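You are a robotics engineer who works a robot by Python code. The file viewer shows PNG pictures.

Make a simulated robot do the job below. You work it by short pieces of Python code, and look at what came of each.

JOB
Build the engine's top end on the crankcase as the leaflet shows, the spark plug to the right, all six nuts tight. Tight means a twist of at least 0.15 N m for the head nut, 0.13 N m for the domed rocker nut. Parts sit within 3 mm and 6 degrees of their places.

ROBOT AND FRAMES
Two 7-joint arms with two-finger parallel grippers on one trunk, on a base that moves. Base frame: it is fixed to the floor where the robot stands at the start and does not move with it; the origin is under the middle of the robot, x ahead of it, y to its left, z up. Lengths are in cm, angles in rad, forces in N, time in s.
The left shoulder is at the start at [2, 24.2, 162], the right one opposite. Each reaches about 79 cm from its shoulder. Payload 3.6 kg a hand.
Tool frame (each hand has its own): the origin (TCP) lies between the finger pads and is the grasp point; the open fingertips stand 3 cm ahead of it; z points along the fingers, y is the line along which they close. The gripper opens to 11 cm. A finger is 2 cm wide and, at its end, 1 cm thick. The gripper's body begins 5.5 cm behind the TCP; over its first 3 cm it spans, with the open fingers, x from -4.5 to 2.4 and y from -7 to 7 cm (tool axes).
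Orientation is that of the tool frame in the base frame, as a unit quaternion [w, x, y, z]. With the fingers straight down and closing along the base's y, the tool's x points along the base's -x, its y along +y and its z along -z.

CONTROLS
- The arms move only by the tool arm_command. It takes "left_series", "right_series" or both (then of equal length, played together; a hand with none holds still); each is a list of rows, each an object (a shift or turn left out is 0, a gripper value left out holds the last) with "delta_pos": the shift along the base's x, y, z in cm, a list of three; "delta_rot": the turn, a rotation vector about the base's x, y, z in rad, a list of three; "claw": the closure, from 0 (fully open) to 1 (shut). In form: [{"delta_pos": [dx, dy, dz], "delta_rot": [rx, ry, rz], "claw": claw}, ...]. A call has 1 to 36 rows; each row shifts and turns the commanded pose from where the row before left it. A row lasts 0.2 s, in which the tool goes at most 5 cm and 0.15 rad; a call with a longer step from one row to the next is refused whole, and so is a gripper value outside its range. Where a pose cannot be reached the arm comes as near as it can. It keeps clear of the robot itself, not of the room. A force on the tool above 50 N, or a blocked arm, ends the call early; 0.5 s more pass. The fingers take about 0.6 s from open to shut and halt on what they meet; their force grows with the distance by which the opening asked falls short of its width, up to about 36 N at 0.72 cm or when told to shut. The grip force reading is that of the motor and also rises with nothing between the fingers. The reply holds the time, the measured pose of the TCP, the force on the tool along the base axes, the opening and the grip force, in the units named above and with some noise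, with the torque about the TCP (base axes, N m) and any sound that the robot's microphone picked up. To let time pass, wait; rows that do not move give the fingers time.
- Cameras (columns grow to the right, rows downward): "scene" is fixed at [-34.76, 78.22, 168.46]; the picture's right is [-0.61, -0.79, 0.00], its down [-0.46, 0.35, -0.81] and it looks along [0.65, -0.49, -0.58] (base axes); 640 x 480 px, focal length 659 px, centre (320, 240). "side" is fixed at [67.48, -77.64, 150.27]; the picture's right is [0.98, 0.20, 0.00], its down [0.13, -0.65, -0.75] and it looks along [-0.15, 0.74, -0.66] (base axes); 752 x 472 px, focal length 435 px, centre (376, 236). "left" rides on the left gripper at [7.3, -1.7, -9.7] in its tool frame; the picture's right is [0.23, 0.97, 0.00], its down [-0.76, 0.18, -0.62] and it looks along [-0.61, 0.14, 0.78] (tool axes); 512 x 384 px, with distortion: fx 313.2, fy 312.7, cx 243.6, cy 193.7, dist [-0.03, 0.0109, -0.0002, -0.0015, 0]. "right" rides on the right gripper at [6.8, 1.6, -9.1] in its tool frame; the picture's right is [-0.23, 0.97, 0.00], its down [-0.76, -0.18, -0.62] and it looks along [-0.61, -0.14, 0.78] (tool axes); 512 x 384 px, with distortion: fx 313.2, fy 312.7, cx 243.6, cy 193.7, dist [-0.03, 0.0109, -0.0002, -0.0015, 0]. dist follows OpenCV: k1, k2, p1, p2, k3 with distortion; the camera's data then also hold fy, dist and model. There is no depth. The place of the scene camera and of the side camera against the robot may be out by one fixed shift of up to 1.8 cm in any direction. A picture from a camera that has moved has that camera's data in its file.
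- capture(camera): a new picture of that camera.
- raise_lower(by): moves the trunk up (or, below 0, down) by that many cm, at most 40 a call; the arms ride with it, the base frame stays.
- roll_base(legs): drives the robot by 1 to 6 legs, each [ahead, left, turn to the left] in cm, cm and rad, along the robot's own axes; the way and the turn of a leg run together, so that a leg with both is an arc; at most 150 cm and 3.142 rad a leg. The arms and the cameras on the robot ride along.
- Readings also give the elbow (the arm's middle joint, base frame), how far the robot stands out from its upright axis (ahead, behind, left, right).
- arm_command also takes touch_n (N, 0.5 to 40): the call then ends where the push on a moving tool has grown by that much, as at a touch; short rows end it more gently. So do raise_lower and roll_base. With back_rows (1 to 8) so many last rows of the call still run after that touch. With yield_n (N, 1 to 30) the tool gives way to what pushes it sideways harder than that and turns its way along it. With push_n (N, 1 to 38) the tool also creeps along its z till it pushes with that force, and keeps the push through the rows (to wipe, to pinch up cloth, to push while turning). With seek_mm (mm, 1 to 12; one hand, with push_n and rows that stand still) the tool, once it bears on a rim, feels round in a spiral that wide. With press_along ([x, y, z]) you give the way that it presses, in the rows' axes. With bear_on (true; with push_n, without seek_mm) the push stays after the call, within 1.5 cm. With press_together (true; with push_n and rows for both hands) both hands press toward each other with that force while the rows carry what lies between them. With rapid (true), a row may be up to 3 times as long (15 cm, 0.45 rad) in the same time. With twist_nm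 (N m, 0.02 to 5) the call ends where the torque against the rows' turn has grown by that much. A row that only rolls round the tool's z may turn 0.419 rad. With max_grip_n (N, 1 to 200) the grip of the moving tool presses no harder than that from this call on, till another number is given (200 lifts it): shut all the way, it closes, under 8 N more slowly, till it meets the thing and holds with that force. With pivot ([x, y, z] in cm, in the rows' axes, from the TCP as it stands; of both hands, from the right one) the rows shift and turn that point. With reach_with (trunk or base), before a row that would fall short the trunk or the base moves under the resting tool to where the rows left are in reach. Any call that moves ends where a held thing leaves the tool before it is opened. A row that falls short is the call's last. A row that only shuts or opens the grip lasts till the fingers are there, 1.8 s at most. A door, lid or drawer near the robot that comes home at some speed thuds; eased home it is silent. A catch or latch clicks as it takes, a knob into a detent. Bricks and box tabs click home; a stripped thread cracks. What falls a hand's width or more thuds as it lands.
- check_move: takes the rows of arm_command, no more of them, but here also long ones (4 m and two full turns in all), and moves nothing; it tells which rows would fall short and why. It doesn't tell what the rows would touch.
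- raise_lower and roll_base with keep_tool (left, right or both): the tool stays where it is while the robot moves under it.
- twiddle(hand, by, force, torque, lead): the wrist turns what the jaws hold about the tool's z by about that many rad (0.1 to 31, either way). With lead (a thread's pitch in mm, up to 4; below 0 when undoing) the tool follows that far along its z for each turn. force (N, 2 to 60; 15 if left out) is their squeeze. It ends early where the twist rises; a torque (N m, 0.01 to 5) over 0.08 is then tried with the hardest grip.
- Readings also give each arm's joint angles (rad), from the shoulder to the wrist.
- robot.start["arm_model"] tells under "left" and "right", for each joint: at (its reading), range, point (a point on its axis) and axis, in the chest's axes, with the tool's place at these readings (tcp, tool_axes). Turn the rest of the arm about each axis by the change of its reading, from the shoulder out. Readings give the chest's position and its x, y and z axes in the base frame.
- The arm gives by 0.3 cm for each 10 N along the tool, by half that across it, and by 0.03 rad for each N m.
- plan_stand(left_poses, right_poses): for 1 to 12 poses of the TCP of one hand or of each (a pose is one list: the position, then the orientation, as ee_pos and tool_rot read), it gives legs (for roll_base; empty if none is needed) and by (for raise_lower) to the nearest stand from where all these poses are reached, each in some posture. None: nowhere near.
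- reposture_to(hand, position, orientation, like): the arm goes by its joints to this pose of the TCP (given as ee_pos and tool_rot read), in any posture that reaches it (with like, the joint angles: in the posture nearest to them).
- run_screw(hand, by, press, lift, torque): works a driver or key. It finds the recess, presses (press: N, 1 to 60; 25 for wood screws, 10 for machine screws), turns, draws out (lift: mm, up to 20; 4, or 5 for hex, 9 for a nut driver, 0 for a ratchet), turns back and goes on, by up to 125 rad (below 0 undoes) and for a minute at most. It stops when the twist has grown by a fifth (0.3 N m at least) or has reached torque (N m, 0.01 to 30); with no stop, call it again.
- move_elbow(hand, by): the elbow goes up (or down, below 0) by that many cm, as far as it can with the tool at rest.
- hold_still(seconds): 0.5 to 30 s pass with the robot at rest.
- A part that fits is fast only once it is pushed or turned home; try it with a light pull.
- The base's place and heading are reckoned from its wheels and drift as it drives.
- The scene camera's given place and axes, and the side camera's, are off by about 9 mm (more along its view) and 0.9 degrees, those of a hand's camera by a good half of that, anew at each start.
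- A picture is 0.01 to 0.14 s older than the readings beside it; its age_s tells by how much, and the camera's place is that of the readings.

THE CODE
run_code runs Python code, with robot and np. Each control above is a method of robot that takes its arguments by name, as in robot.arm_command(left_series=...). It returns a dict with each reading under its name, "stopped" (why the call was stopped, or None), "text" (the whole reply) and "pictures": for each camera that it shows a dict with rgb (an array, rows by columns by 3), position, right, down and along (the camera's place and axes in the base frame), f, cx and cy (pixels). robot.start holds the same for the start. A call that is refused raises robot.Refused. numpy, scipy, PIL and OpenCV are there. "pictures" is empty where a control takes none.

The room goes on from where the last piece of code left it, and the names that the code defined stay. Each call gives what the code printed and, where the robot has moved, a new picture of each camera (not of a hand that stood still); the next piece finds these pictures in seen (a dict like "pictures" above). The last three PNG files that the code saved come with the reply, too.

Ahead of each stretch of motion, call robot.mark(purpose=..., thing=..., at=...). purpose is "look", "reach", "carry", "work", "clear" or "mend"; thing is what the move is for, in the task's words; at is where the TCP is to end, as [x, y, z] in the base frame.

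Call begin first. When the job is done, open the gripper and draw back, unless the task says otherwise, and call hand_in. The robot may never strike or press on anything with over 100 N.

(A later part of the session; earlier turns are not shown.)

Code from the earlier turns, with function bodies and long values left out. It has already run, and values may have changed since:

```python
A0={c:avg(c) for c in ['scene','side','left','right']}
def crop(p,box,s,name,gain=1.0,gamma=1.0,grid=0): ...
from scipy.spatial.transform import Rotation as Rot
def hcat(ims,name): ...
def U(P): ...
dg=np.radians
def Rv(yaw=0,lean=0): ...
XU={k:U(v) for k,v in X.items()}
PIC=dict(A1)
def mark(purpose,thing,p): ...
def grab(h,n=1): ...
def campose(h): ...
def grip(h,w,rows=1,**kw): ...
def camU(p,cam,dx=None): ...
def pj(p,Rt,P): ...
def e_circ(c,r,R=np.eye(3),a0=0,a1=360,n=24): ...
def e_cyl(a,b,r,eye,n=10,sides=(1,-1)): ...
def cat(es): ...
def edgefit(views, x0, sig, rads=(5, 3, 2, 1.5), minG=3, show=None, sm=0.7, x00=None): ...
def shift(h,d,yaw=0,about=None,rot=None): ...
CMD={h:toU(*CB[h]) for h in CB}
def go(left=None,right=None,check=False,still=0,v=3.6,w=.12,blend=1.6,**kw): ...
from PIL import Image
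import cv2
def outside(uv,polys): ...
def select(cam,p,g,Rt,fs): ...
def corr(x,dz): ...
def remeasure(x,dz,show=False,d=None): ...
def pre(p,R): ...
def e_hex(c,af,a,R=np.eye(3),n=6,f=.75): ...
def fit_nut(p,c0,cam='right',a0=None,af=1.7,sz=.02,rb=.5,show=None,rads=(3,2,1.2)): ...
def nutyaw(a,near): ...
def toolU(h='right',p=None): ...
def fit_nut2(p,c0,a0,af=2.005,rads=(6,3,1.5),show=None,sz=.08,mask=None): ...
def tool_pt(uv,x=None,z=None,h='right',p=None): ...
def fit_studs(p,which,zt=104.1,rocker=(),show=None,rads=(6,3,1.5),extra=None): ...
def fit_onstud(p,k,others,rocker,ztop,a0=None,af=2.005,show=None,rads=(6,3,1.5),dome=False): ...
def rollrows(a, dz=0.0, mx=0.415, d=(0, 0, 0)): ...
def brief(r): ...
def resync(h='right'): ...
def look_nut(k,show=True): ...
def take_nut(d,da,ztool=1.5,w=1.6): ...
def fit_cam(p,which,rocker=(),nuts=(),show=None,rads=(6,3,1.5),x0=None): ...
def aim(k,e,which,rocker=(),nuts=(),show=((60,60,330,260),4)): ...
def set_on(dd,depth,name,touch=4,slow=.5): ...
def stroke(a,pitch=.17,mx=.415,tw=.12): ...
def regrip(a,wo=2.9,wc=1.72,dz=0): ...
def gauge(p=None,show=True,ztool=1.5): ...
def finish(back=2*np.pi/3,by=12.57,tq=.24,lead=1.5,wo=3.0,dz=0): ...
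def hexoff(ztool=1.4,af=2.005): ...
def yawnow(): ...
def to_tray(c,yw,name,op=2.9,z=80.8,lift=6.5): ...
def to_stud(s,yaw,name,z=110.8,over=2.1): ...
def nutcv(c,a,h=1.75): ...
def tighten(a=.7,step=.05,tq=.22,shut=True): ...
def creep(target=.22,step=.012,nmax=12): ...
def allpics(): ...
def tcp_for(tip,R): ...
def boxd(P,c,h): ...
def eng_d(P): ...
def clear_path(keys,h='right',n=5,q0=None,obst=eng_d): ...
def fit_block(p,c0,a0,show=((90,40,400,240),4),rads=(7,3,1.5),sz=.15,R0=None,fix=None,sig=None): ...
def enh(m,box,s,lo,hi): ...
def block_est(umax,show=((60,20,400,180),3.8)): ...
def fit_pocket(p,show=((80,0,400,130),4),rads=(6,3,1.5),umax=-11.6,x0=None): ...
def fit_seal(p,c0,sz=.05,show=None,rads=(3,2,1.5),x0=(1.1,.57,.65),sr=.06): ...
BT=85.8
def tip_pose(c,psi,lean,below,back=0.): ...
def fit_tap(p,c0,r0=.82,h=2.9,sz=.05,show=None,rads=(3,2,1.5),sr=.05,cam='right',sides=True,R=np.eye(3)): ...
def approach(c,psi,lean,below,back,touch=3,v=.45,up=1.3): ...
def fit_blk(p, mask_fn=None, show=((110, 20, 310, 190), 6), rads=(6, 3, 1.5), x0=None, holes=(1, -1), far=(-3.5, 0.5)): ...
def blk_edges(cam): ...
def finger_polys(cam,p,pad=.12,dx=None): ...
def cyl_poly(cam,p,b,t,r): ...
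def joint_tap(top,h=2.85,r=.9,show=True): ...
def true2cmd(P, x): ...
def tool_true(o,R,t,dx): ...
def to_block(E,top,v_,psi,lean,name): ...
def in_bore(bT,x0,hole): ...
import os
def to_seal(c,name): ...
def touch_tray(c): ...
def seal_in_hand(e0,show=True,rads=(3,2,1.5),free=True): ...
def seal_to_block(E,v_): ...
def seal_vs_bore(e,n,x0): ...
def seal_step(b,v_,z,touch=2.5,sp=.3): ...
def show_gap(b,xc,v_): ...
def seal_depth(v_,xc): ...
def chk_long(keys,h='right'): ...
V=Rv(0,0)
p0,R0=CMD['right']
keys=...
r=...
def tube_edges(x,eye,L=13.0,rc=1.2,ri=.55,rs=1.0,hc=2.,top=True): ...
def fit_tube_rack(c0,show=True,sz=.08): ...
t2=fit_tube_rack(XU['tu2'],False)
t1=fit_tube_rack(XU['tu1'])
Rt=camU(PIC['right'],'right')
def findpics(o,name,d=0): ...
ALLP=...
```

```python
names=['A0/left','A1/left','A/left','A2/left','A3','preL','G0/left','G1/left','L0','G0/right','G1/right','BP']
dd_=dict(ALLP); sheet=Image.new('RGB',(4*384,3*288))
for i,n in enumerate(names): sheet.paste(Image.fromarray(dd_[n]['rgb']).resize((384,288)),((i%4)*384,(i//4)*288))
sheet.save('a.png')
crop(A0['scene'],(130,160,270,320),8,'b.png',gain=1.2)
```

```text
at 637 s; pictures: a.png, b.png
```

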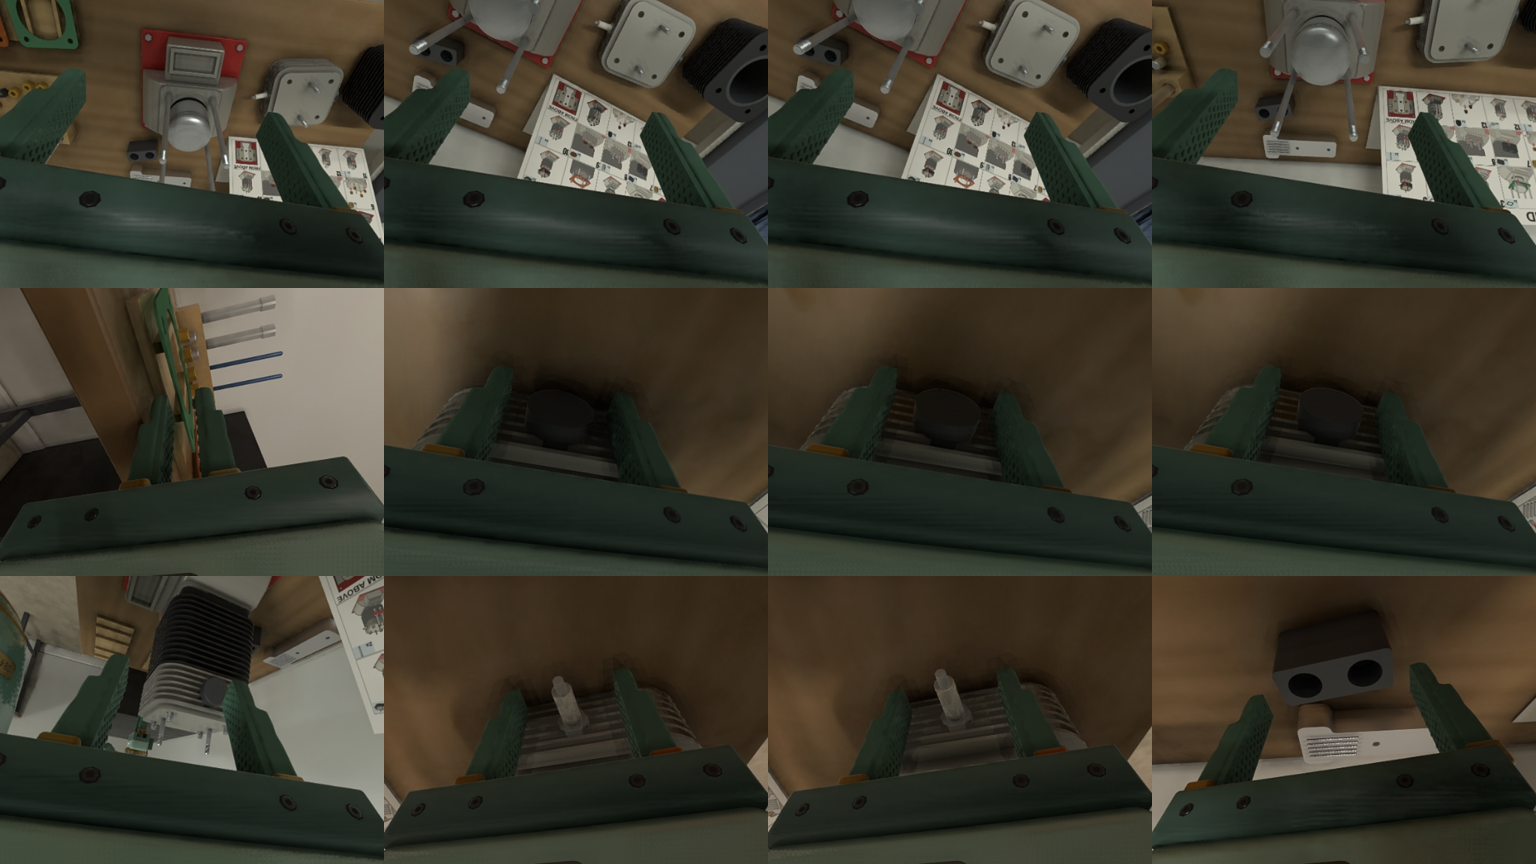

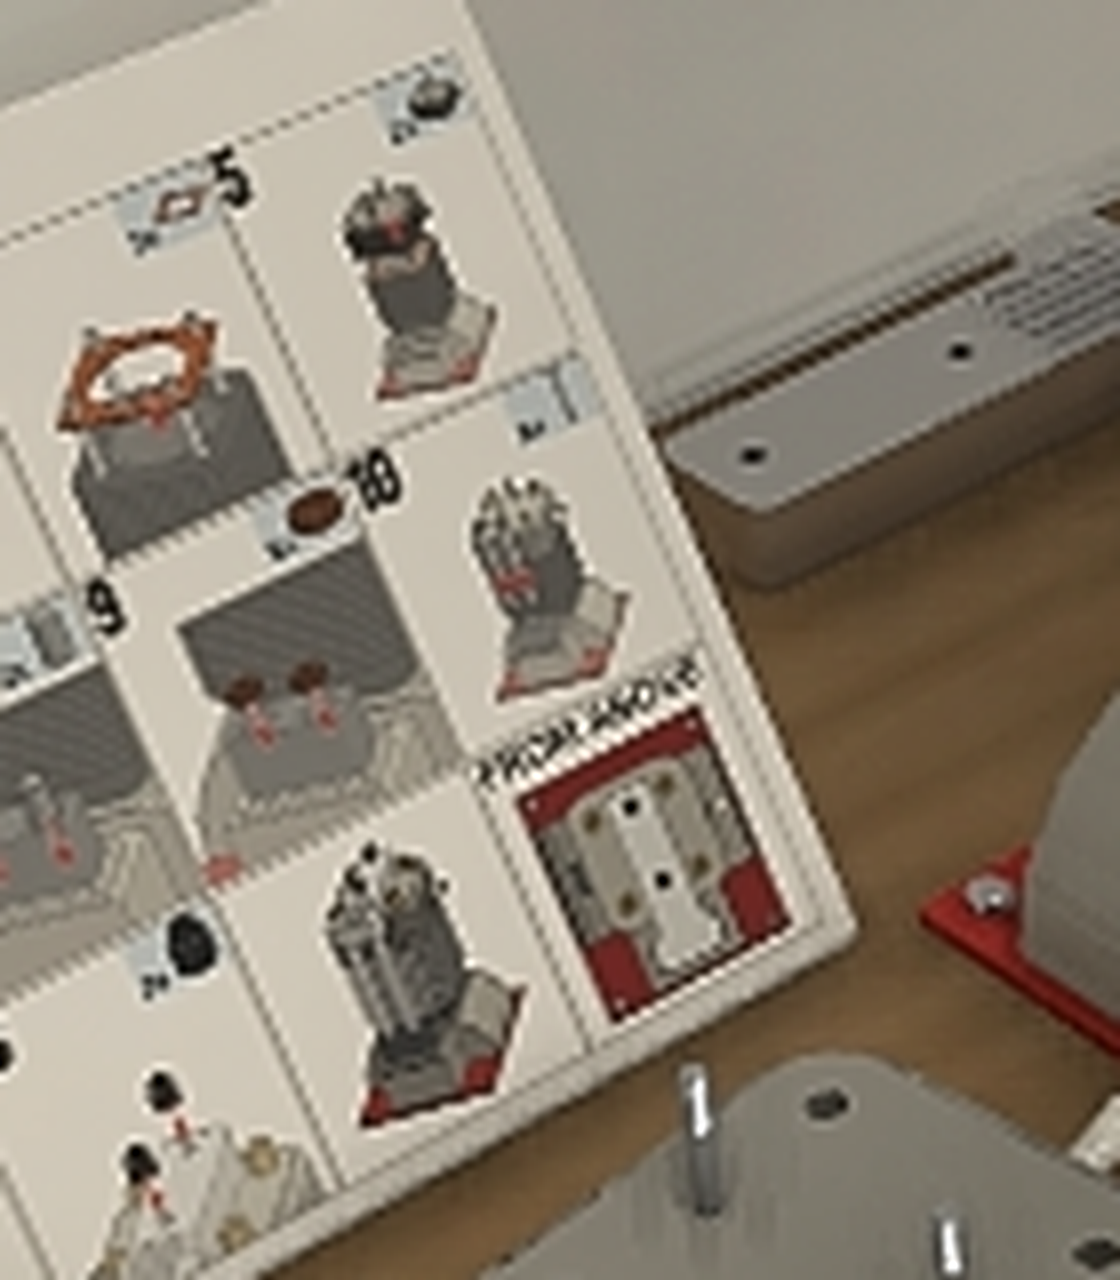

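```python
def take_top(top,ztool,w,up=3.2):
    p,R=campose('right'); tg=shift('right',np.array(top)-(p+R@[0,0,ztool])); print('move',tg[0]-CMD['right'][0])
    r=go(right=[(tg[0]+[0,0,up],tg[1],None,.8),(tg[0],tg[1],None,.5)],blend=.6,touch_n=4,still=1); grab('right',10); return r
r=take_top(t1[:3],.4,2.0)
def fit_tube(top0,tilt0=(0,0),L=12.8,show=((190,20,300,230),4.4),sz=.1,extra=None,rads=(4,2.5,1.5)):
    p=PIC['right']; Rt=camU(p,'right'); fp=finger_polys('right',p,.06)
    def full(x):
        es=tube_edges(x,Rt[1],L,1.2,.556,1.01,2.)
        return cat(es+(extra(x,Rt[1]) if extra else []))
    x0=np.r_[top0,tilt0]; uv=pj(p,Rt,full(x0)[0]); m=outside(uv,fp)&(uv[:,1]<245)
    f=lambda x:(Rt,)+tuple(a[m] for a in full(x))
    x,sd=edgefit([(p,f)],x0,[.3,.3,sz,.02,.02],rads=rads,minG=1,show=[show] if show else None); o,R=campose('right'); print('top',x[:3],'in tool',(x[:3]-o)@R,'tilt',x[3:],'sd',sd); return x
x=fit_tube(t1[:3])
```

```text
move [ 0.179  0.149 -4.289]
t 639.1 stopped: None
  right U [ 12.417 -32.327  93.28 ] F [0.2, 0.1, -0.4] M [-0.02, -0.03, 0.0] w 3.56 g 0.0 q [0.653, 0.586, -0.342, 1.433, 1.545, -2.307, 1.192]
  > right joints allow a turn about the tool's z of: [1.745, -4.189]
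  > stops so far: 1, the hardest at 63 N
   right cam-pose [ 12.373 -32.414  93.203] minus cmd [-0.086 -0.113 -0.108] [ 0.003 -0.006 -0.001]
fit: n 94 med|r| 0.09 px
top [ 12.242 -32.405  92.887] in tool [0.133 0.008 0.316] tilt [-0.003 -0.005] sd [0.019 0.005 0.026 0.001 0.004]
at 639 s; pictures: scene, right, side, a.png
```

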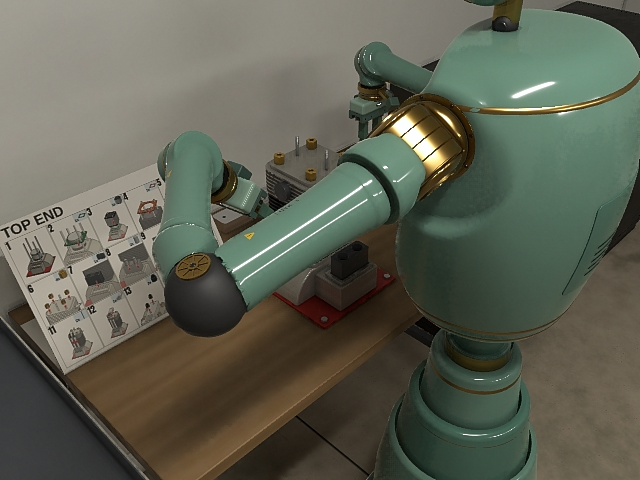

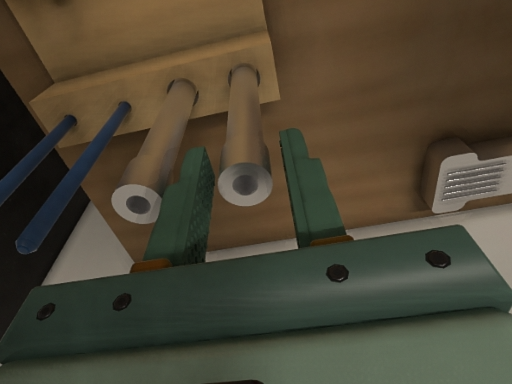

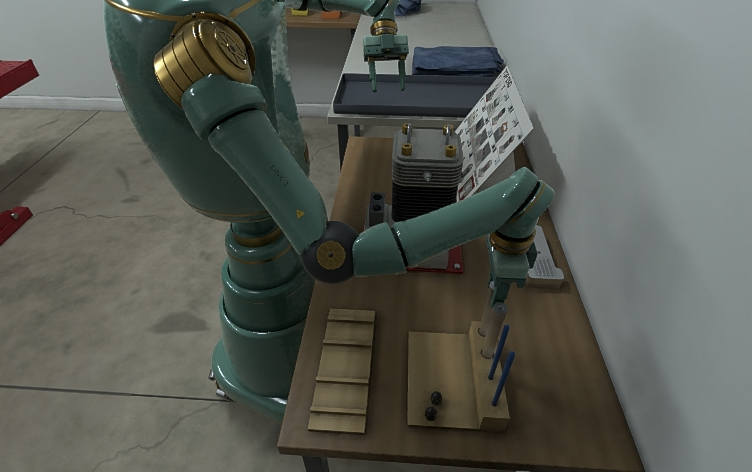

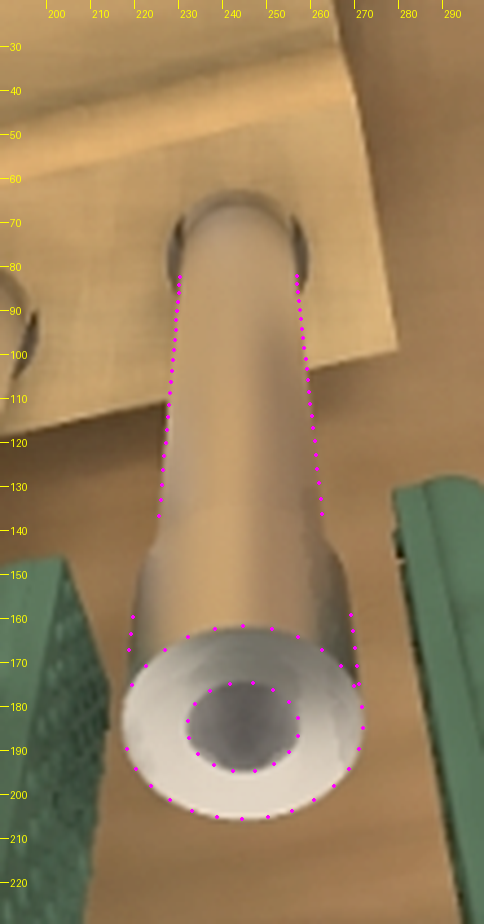

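```python
r=grip('right',1.95,rows=2); brief(r); grab('right',10)
x=fit_tube(x[:3],show=None); o,R=campose('right'); eT=(x[:3]-o)@R
def tube_carry(v_,z,name='pushrod tube',lift=6.0,zend=None):
    p0,R0=CMD['right']; hp=np.array([-11.2+eT[0],v_,z])
    keys=[(p0+[0,0,lift*.5],R0,None,1.4),(p0+[0,0,lift+.6],R0,None,2.),([7,p0[1]+1,z-3],V),([-4,-27,z-.5],V),([-12,-17,z],V),([-12.3,v_-5,z+.3],V),(hp,V,None,1.6)]
    print('sim'); clear_path(keys); r=go(right=keys,check=True)
    if 'every row' in r['text']:
        mark('carry',name,[hp[0],hp[1],zend]); r=go(right=keys,still=3,v=3.); grab('right',16); grab('left',16); grab('side',8); brief(r)
    return r
p0,R0=CMD['right']
keys=[(p0+[0,0,3],R0,None,1.4),(p0+[0,0,6.6],R0,None,2.),([7,p0[1]+1,103.3],V),([-4,-27,105.8],V),([-12,-17,106.3],V),([-12.3,-2.8,106.6],V),([-11.1,2.2,106.3],V,None,1.6)]
clear_path(keys); r=go(right=keys,check=True)
```

```text
t 640.0 stopped: None
  right U [ 12.364 -32.421  93.3  ] F [-0.6, 0.2, -0.2] M [0.0, 0.01, 0.03] w 2.35 g 17.9 q [0.654, 0.588, -0.344, 1.431, 1.545, -2.307, 1.192]
  > right joints allow a turn about the tool's z of: [1.745, -4.189]
  > stops so far: 1, the hardest at 63 N
   right cam-pose [ 12.376 -32.482  93.178] minus cmd [-0.084 -0.181 -0.133] [ 0.001 -0.004 -0.001]
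t 640.0 stop None U [ 12.36 -32.42  93.3 ] F [-0.6, 0.2, -0.2] M [0.0, 0.01, 0.03] w 2.35 g 17.9 q [0.654, 0.588, -0.344, 1.431, 1.545, -2.307, 1.192] []
fit: n 70 med|r| 0.11 px
top [ 12.233 -32.503  92.89 ] in tool [ 0.144 -0.021  0.287] tilt [-0.    -0.003] sd [0.025 0.009 0.034 0.001 0.004]
[ 12.5 -32.3  96.3] e 0.00 [ 0.71  0.62 -0.37  1.48  1.68 -2.42  1.31] el [-14. -41. 108.] room fore/wrist/body/cam [20.7 21.  15.9 16.7]
[ 12.5 -32.3  99.9] e 0.00 [ 0.78  0.68 -0.43  1.52  1.85 -2.51  1.45] el [-13. -42. 110.] room fore/wrist/body/cam [22.2 22.6 16.1 17.5]
[  7.  -31.3 103.3] e 0.00 [ 0.78  0.88 -0.54  1.82  2.11 -2.51  1.7 ] el [-16. -47. 113.] room fore/wrist/body/cam [24.2 24.1 15.1 18.6]
[ -4.  -27.  105.8] e 0.00 [ 0.77  1.07 -0.66  2.3   2.26 -2.41  2.06] el [-18. -51. 117.] room fore/wrist/body/cam [24.1 23.2 13.3 18.9]
[-12.  -17.  106.3] e 1.83 [ 1.91  0.82 -1.96  2.43  2.07 -1.58  2.17] el [ -8. -44. 133.] room fore/wrist/body/cam [18.8 17.9  9.2 18.1]
[-12.3  -2.8 106.6] e 0.00 [ 2.02  0.26 -1.98  2.22  2.06 -1.32  2.36] el [ -4. -28. 138.] room fore/wrist/body/cam [15.8 14.9  6.6 15.6]
[-11.1   2.2 106.3] e 0.00 [ 1.98  0.12 -1.95  2.04  2.12 -1.34  2.33] el [ -4. -23. 137.] room fore/wrist/body/cam [15.  14.1  5.9 14.8]
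22 rows: every row is in reach
at 640 s; pictures: scene, right, side
```

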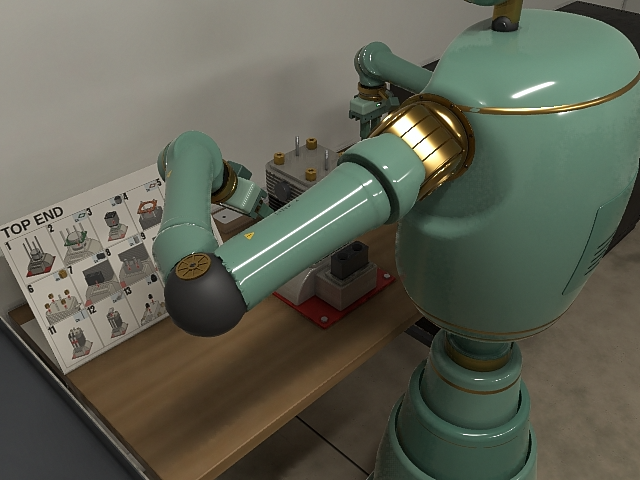

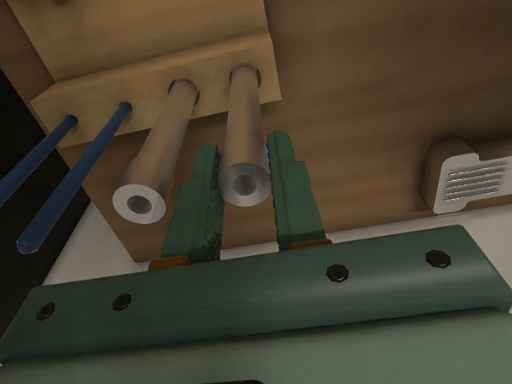

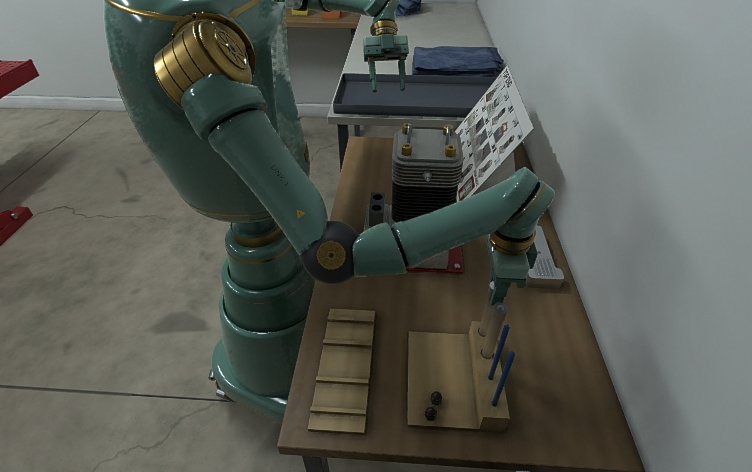

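```python
def tube_keys(v_,z,e,lift=6.6):
    p0,R0=CMD['right']; hp=np.array([-11.2+e[0],v_,z])
    return [(p0+[0,0,lift*.45],R0,None,1.4),(p0+[0,0,lift],R0,None,2.),([7,p0[1]*.7-8.5,z-3],V),([-3,-23.5,z-.5],V),([-9.3,-15,z],V),([-11.6,-8.5,z+.2],V,None,2.6),(hp,V,None,2.)]
keys=tube_keys(2.2,106.3,eT); clear_path(keys); r=go(right=keys,check=True)
if 'every row' in r['text']:
    mark('carry','pushrod tube',[-11.1,2.2,102.8]); r=go(right=keys,still=3,v=3.); grab('right',16); grab('left',16); grab('side',8); brief(r); print(U(r['right_elbow']))
    hcat([crop(PIC['right'],(150,0,330,220),4,None,1.8,.85,10),crop(PIC['left'],(120,0,260,160),5.5,None,1.6,.9,10)],'a.png')
```

```text
[ 12.5 -32.3  96.3] e 0.00 [ 0.71  0.62 -0.37  1.48  1.68 -2.42  1.31] el [-14. -41. 108.] room fore/wrist/body/cam [20.7 21.  15.9 16.7]
[ 12.5 -32.3  99.9] e 0.00 [ 0.78  0.68 -0.43  1.52  1.85 -2.51  1.45] el [-13. -42. 110.] room fore/wrist/body/cam [22.2 22.6 16.1 17.5]
[  7.  -31.1 103.3] e 0.00 [ 0.78  0.88 -0.55  1.82  2.11 -2.51  1.71] el [-15. -47. 113.] room fore/wrist/body/cam [24.2 24.1 14.9 18.6]
[ -3.  -23.5 105.8] e 0.00 [ 0.9   0.96 -0.8   2.25  2.28 -2.46  2.17] el [-15. -48. 116.] room fore/wrist/body/cam [22.4 21.5 11.6 17.6]
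[ -9.3 -15.  106.3] e 0.00 [ 1.12  0.75 -1.1   2.41  2.32 -2.45  2.61] el [-10. -43. 116.] room fore/wrist/body/cam [18.5 17.6  7.6 15.5]
[-11.6  -8.5 106.5] e 0.00 [ 1.23  0.52 -1.25  2.35  2.31 -2.43  2.81] el [ -6. -36. 117.] room fore/wrist/body/cam [16.9 16.   6.8 15.2]
[-11.1   2.2 106.3] e 0.00 [ 1.27  0.17 -1.31  2.04  2.24 -2.44  2.85] el [ -5. -25. 117.] room fore/wrist/body/cam [12.8 14.1  5.8 14.6]
22 rows: every row is in reach
t 645.4 stopped: None
  right U [-11.168   2.105 106.41 ] F [-0.2, 0.4, -1.1] M [0.0, -0.01, 0.01] w 2.35 g 17.9 q [1.363, 0.192, -1.405, 2.046, 2.171, -2.246, 2.749]
  > right joints allow a turn about the tool's z of: [1.571, -6.109]
  > stops so far: 1, the hardest at 63 N
   right cam-pose [-11.19    2.217 106.294] minus cmd [-0.134  0.017 -0.006] [ 0.002 -0.004 -0.002]
t 645.4 stop None U [-11.17   2.1  106.41] F [-0.2, 0.4, -1.1] M [0.0, -0.01, 0.01] w 2.35 g 17.9 q [1.363, 0.192, -1.405, 2.046, 2.171, -2.246, 2.749] []
[ -3.991 -25.298 119.92 ]
at 645 s; pictures: scene, right, side, a.png
```

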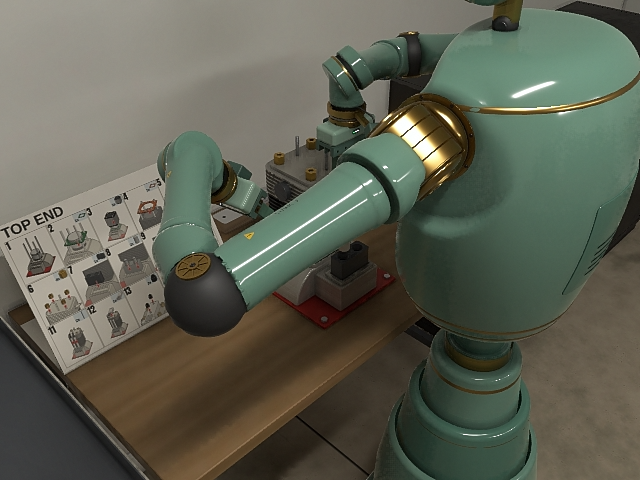

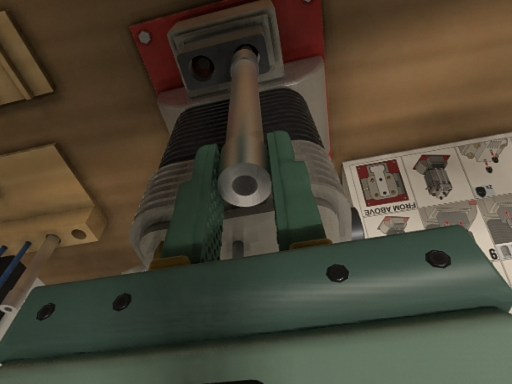

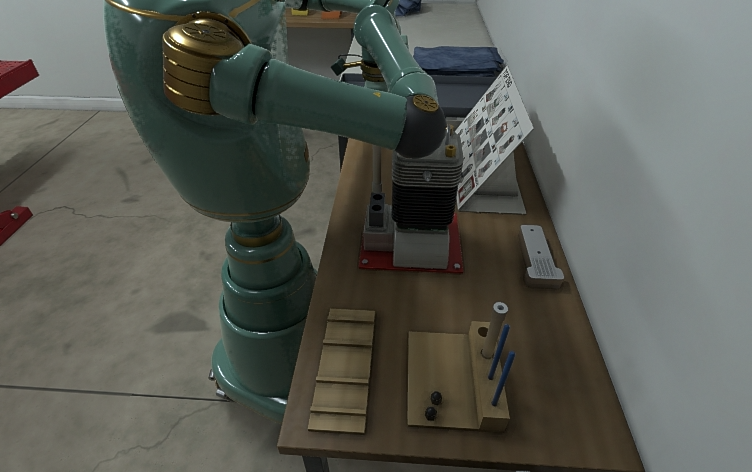

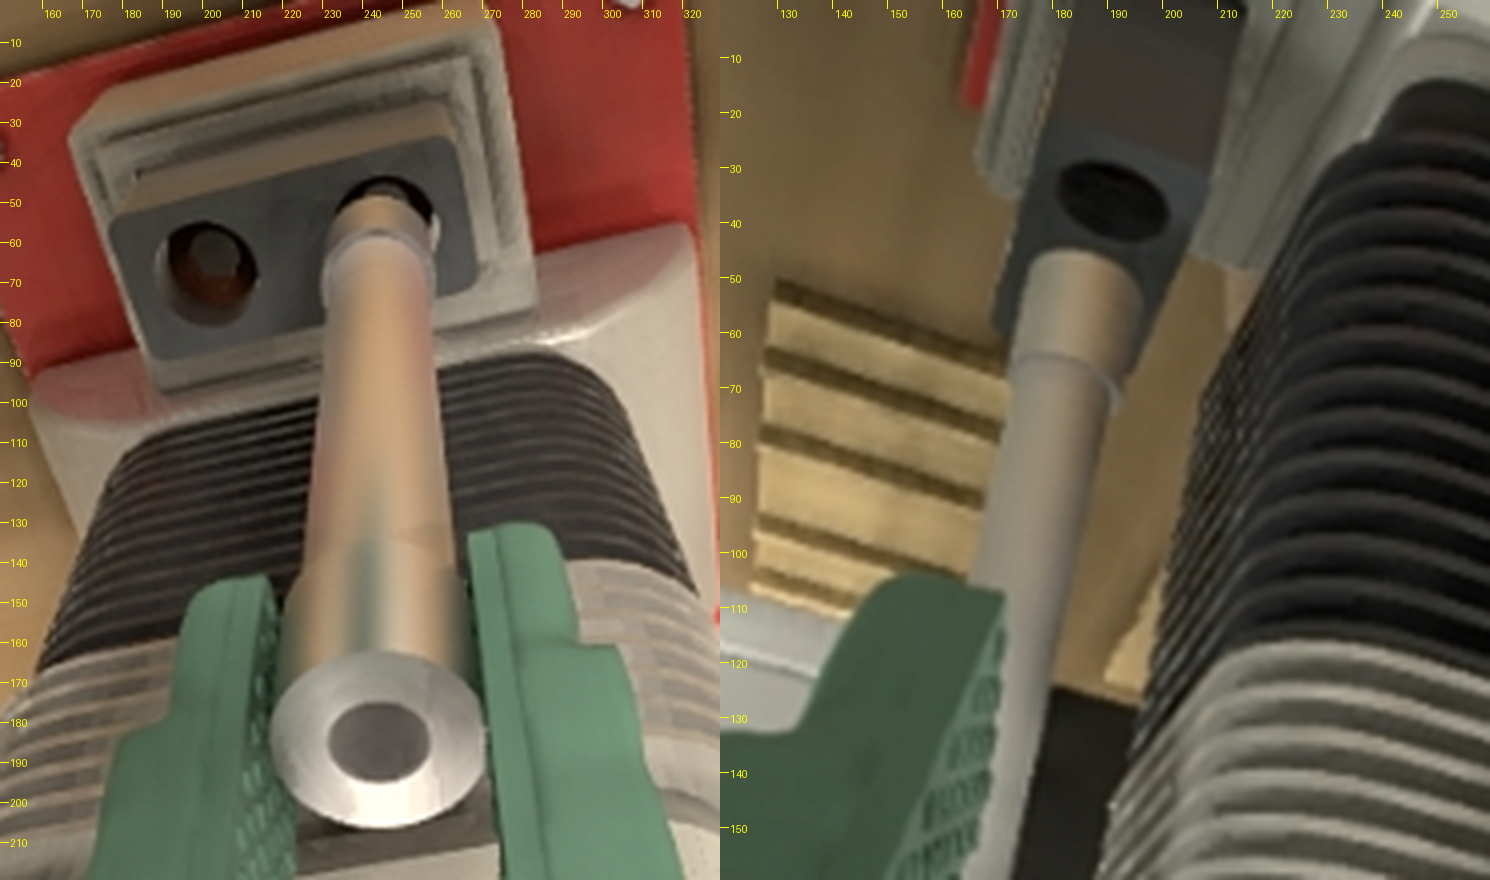

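```python
LFING=[[(120,104),(150,102),(173,106),(173,125),(160,200),(100,200)]]
def joint_tube(b0,tilt0,L0,xr0,xl0,sL=.3,rc0=1.2,src=.02,show=True,masks=[],rads=(4,2.5,1.5,1.2),hidden=0.):
    views=[]
    def tub(x,eye,cam):
        Q=Rot.from_rotvec([x[3],x[4],0]).as_matrix(); b=x[:3]; up=Q[:,2]; e=(eye-b)@Q; a=np.degrees(np.arctan2(e[1],e[0])); L,rc=x[5],x[6]
        es=([] if hidden>0 else [e_circ(b+up*.04,rc,Q,a0=a-60,a1=a+60,n=14)])+e_cyl(b+up*(.35+hidden),b+up*2.7,rc,eye,n=8)+e_cyl(b+up*(4.2 if cam=='left' else 7),b+up*(L-3.8),1.005,eye,n=18)
        if cam=='right': es+=[e_circ(b+up*L,1.2,Q,n=28),e_circ(b+up*L,.556,Q,n=14)]
        return cat(es)
    x0=np.r_[b0,tilt0,L0,rc0,xr0,xl0]
    for j,cam in enumerate(('right','left')):
        p=PIC[cam]; Rt0=camU(p,cam,x0[7+6*j:13+6*j]); Q=Rot.from_rotvec([tilt0[0],tilt0[1],0]).as_matrix()
        fp=(finger_polys(cam,p,.03) if cam=='right' else LFING)+[m for c,m in masks if c==cam]
        t=np.linspace(0,2*np.pi,16); ring=np.c_[np.cos(t),np.sin(t),0*t]*1.42
        body=cv2.convexHull(pj(p,Rt0,np.r_[b0+Q[:,2]*(hidden-.2)+ring,b0+Q[:,2]*L0+ring]).astype(np.float32))[:,0]
        PB,TB=blk_edges(cam); mb=outside(pj(p,Rt0,PB),fp+[body])
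        if cam=='right': mb&=PB[:,2]>85
        mt=outside(pj(p,Rt0,tub(x0,Rt0[1],cam)[0]),fp)
        def f(x,p=p,cam=cam,j=j,PB=PB,TB=TB,mb=mb,mt=mt):
            Rt=camU(p,cam,x[7+6*j:13+6*j]); P,T=tub(x,Rt[1],cam); return Rt,np.r_[PB[mb],P[mt]],np.r_[TB[mb],T[mt]]
        views.append((p,f))
    x,sd=edgefit(views,x0,[.3,.3,.4,.02,.02,sL,src]+[.2,.2,.2,.002,.003,.005]+[.2,.2,.2,.002,.002,.003],rads=rads,minG=.8,show=[((170,20,290,215),5),((155,0,225,115),8.5)] if show else None)
    print('bottom',x[:3],'tilt',x[3:5],'L,rc',x[5:7],'sd',sd[:7],'\ncams',x[7:13],x[13:]); return x
o,R=campose('right'); top=o+R@eT
xt=joint_tube(top-[0,0,18.2],(0,0),18.,np.array([0,-.05,-.25,0,-.005,-.005]),np.zeros(6),rads=(6,4,2.5,1.5,1.2))
```

```text
fit: n 286 med|r| 0.10 px
bottom [-11.361   2.089  87.876] tilt [ 0.003 -0.002] L,rc [17.834  1.188] sd [0.014 0.013 0.024 0.002 0.003 0.073 0.009] 
cams [-0.025 -0.134 -0.421  0.    -0.003 -0.006] [ 0.087  0.097  0.086  0.001 -0.003 -0.003]
at 645 s; pictures: a.png
```

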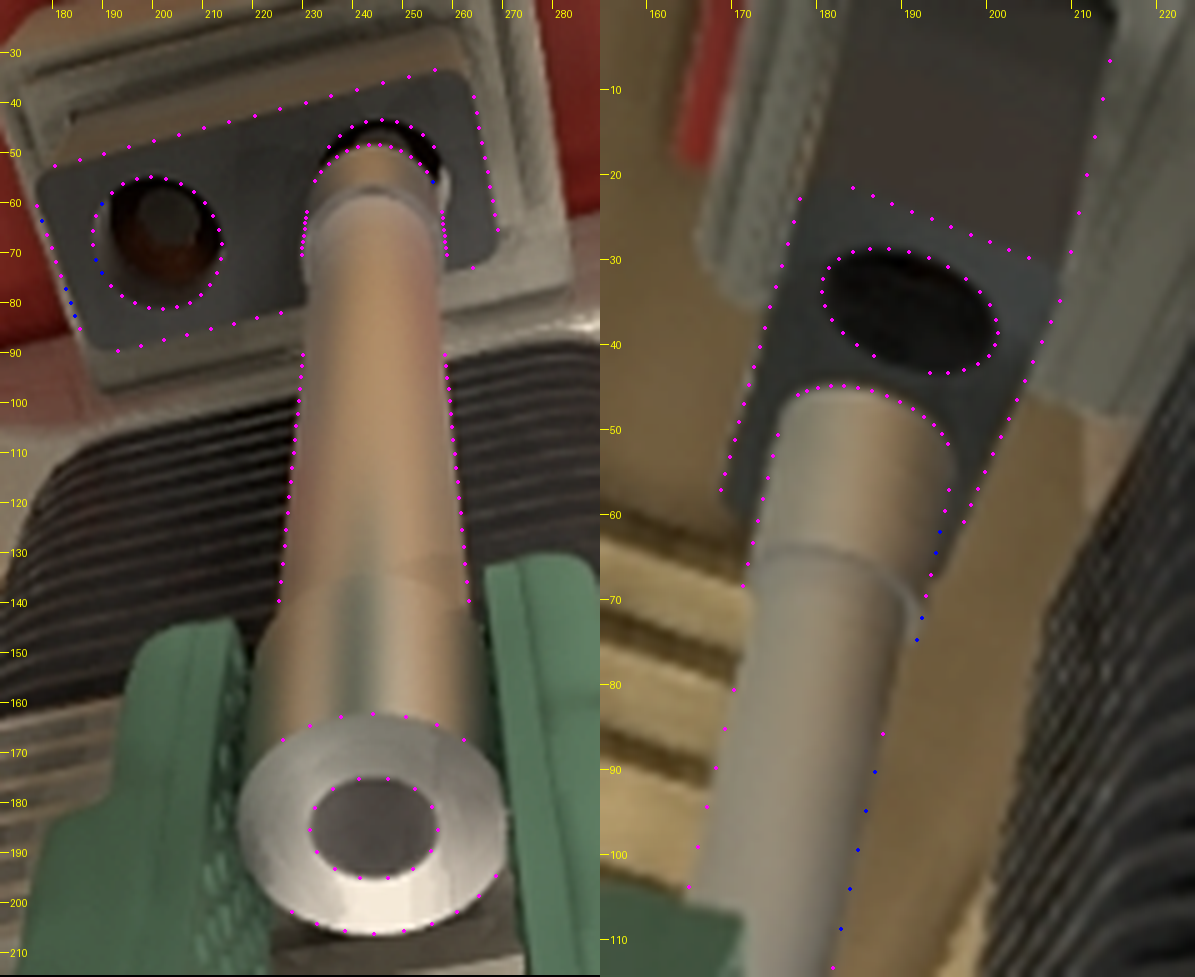

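```python
def tube_step(xt,v_,z,sp=.45,touch=3,bias=(0,0,0),**kw):
    d=np.array([-11.2,v_,z])-xt[:3]+bias; print('move',d)
    r=go(right=[shift('right',d)+(None,sp)],touch_n=touch,still=2); grab('right',16); grab('left',16)
    return joint_tube(xt[:3]+d,xt[3:5],xt[5],xt[7:13],xt[13:],sL=.1,rc0=1.19,**kw)
xt=tube_step(xt,2.2,86.1)
```

```text
move [ 0.161  0.111 -1.776]
t 647.2 stopped: None
  right U [-11.051   2.301 104.44 ] F [0.1, -0.5, -0.8] M [0.01, 0.01, -0.01] w 2.35 g 17.8 q [1.314, 0.192, -1.419, 2.026, 2.107, -2.238, 2.716]
  > right joints allow a turn about the tool's z of: [0.349, -6.109]
  > stops so far: 1, the hardest at 63 N
   right cam-pose [-10.874   2.306 104.429] minus cmd [ 0.021 -0.005 -0.095] [-0.001 -0.003 -0.001]
fit: n 253 med|r| 0.13 px
bottom [-11.112   2.214  85.991] tilt [-0.001 -0.003] L,rc [17.929  1.188] sd [0.013 0.013 0.027 0.002 0.002 0.063 0.008] 
cams [-0.113 -0.034 -0.345  0.    -0.004 -0.006] [ 0.128  0.087  0.085  0.001 -0.003 -0.004]
at 647 s; pictures: scene, right, side, a.png
```

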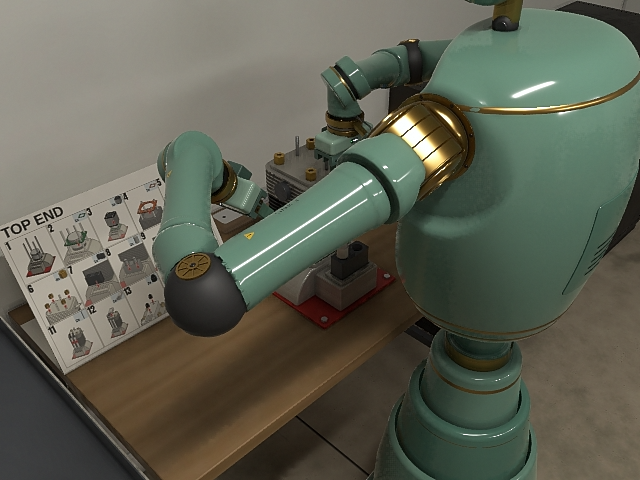

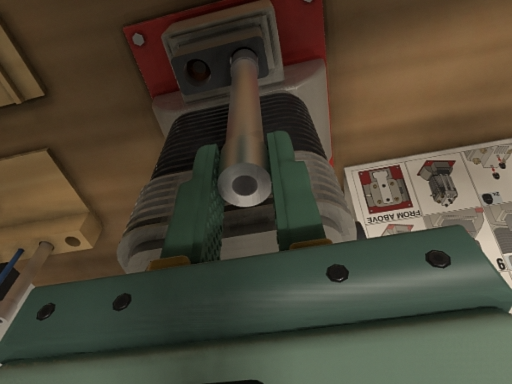

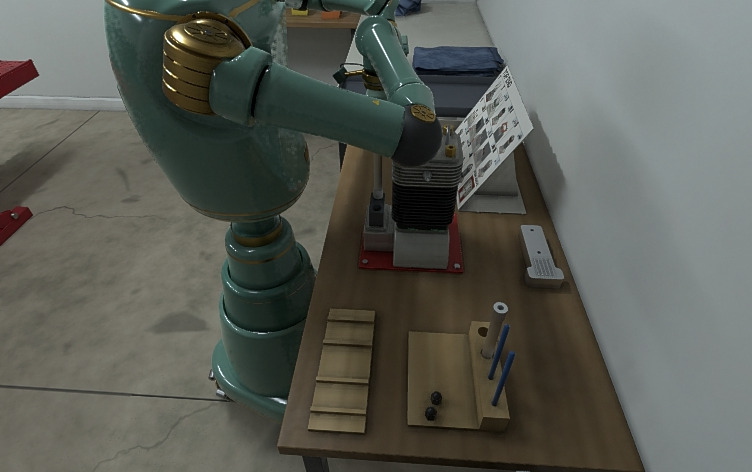

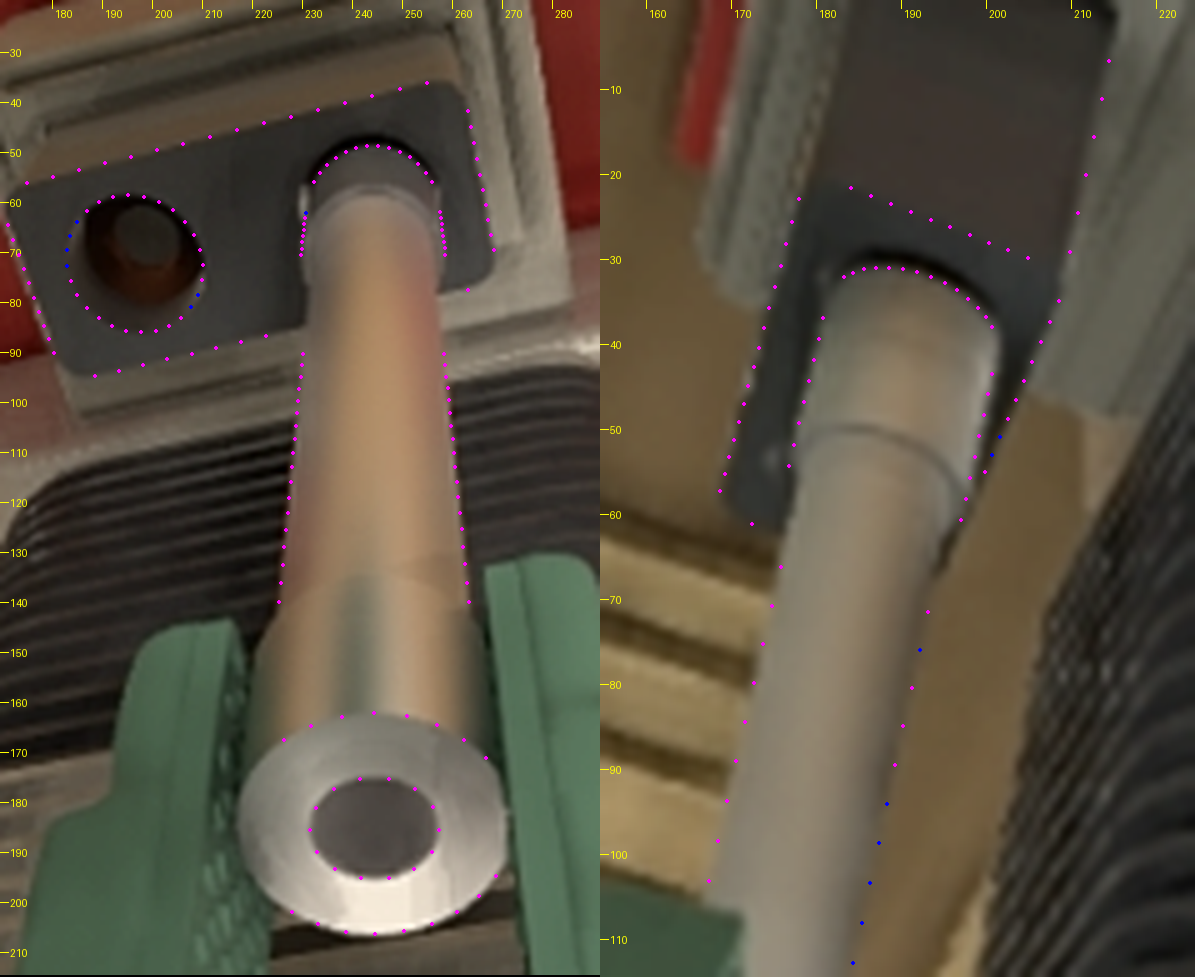

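```python
def tube_down(xt,v_,k=.8,depth=1.95,touch=3):
    d=(np.array([-11.2,v_])-xt[:2])*k; tg=shift('right',[d[0],d[1],0]); z0=campose('right')[0][2]
    r=go(right=[(tg[0],tg[1],None,.1),(tg[0]-[0,0,.5],tg[1],None,.1),(tg[0]-[0,0,depth],tg[1],None,.16)],blend=.02,touch_n=touch,still=2); brief(r); grab('right',16); grab('left',16)
    dz=campose('right')[0][2]-z0; b=xt[:3]+[d[0],d[1],dz]; print('bottom by dead reckoning',b); return b
b=tube_down(xt,2.2)
xt2=joint_tube(b,xt[3:5],xt[5],xt[7:13],xt[13:],sL=.03,rc0=1.19,hidden=max(0,BT-b[2]+.2))
```

```text
t 650.7 stopped: stopped in row 15 (right hand): the force on the tool changed by as much as was asked; the commanded pose now lies on the row's line, as far along as the tool got
  right U [-11.129   2.321 102.78 ] F [-0.8, 0.0, -0.6] M [0.0, 0.04, -0.03] w 2.35 g 17.9 q [1.26, 0.194, -1.422, 2.021, 2.056, -2.248, 2.705]
  > right joints allow a turn about the tool's z of: [0.349, -5.934]
  > stops so far: 1, the hardest at 63 N
  > stopped in row 15 (right hand): the force on the tool changed by as much as was asked; the commanded pose now lies on the row's line, as far along as the tool got
   right cam-pose [-11.089   2.29  102.856] minus cmd [-0.123 -0.01   0.282] [ 0.001 -0.003 -0.   ]
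  cmd reset to [-10.966   2.3   102.818]
t 650.7 stop stopped in row 15 (right hand): the force on the tool changed by as much as was asked; the commanded pose now lies on the row's line, as far along as the tool got U [-11.13   2.32 102.78] F [-0.8, 0.0, -0.6] M [0.0, 0.04, -0.03] w 2.35 g 17.9 q [1.26, 0.194, -1.422, 2.021, 2.056, -2.248, 2.705] []
bottom by dead reckoning [-11.182   2.203  84.419]
fit: n 216 med|r| 0.14 px
bottom [-11.253   2.201  84.433] tilt [ 0.003 -0.001] L,rc [17.929  1.201] sd [0.025 0.015 0.063 0.002 0.003 0.03  0.01 ] 
cams [ 0.022 -0.076 -0.328  0.    -0.002 -0.008] [ 0.077  0.649  0.04   0.001 -0.004 -0.004]
at 651 s; pictures: scene, right, side, a.png
```

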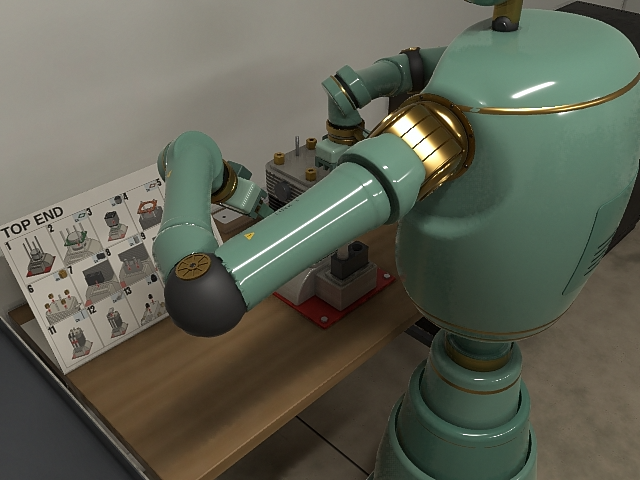

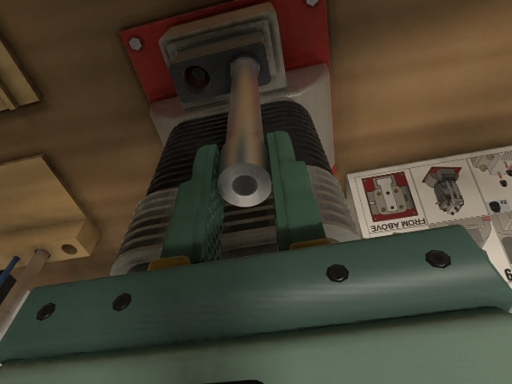

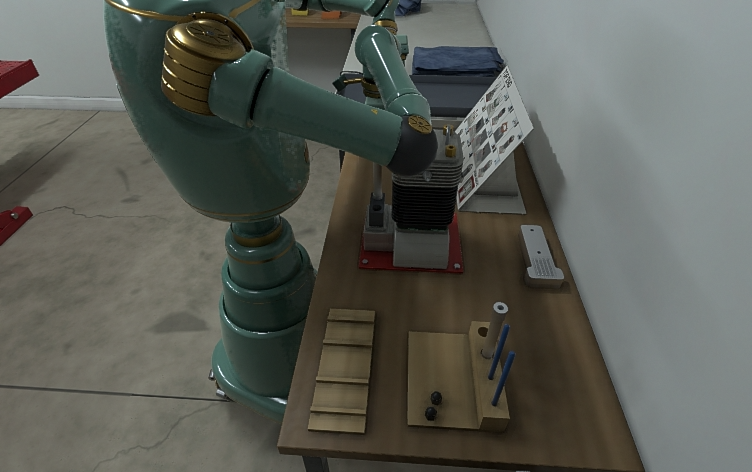

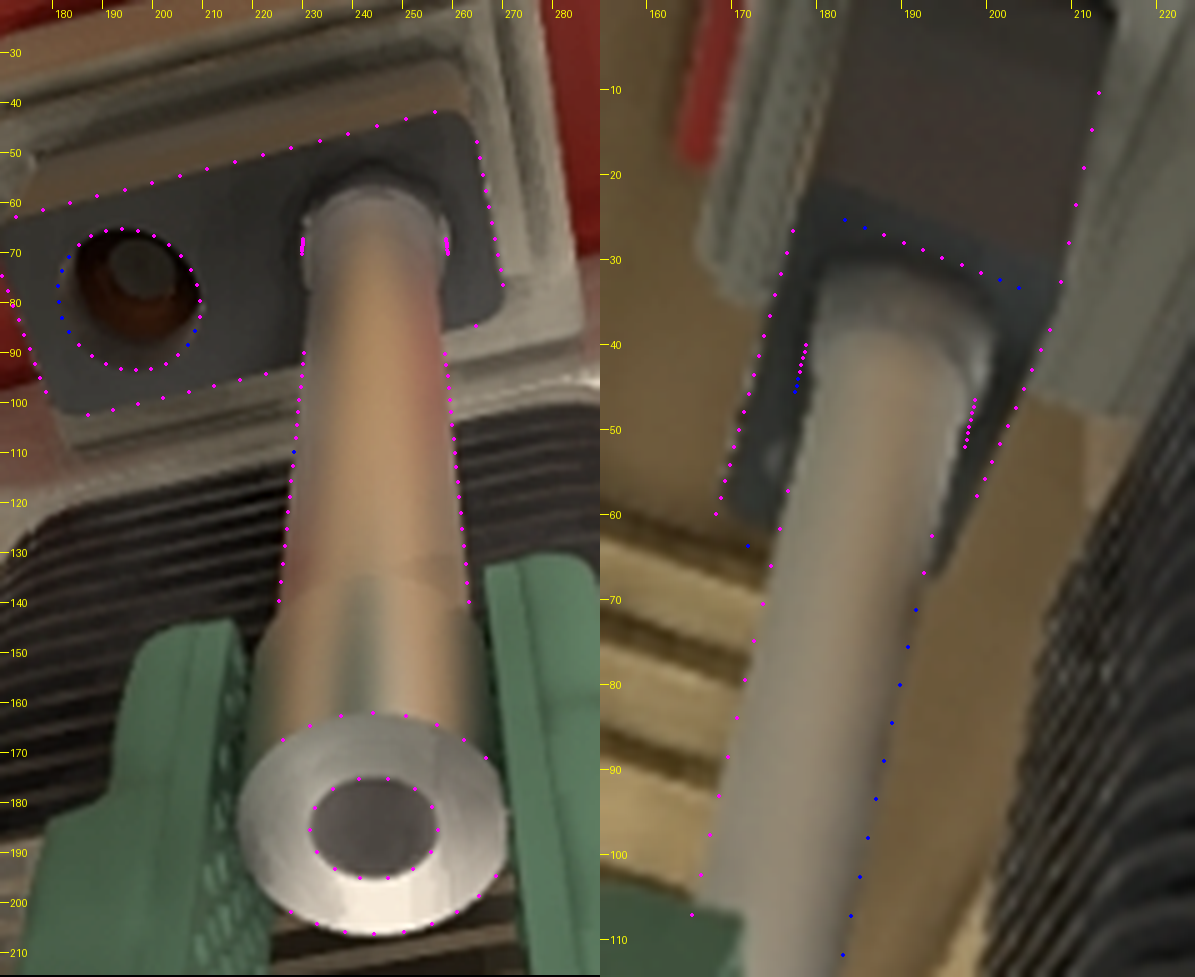

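```python
mark('work','pushrod tube',CMD['right'][0]-[0,0,.1]); z0=campose('right')[0][2]
r=go(right=[shift('right',[0,0,-.33])+(None,.12)],still=3); brief(r); grab('right',8); print('sank',z0-campose('right')[0][2])
x=fit_tube(campose('right')[0]+campose('right')[1]@eT,show=None)
```

```text
t 652.3 stopped: None
  right U [-11.118   2.33  102.75 ] F [0.4, -0.7, 5.9] M [-0.08, 0.03, 0.02] w 2.35 g 17.6 q [1.26, 0.194, -1.422, 2.019, 2.056, -2.246, 2.702]
  > right joints allow a turn about the tool's z of: [0.349, -5.934]
  > stops so far: 1, the hardest at 63 N
   right cam-pose [-11.075   2.294 102.822] minus cmd [-0.109 -0.006  0.334] [ 0.001 -0.002  0.   ]
t 652.3 stop None U [-11.12   2.33 102.75] F [0.4, -0.7, 5.9] M [-0.08, 0.03, 0.02] w 2.35 g 17.6 q [1.26, 0.194, -1.422, 2.019, 2.056, -2.246, 2.702] []
sank 0.0345072366577881
fit: n 75 med|r| 0.10 px
top [-11.257   2.294 102.602] in tool [ 0.182 -0.     0.219] tilt [-0.001 -0.004] sd [0.024 0.007 0.032 0.001 0.004]
at 652 s; pictures: scene, side
```

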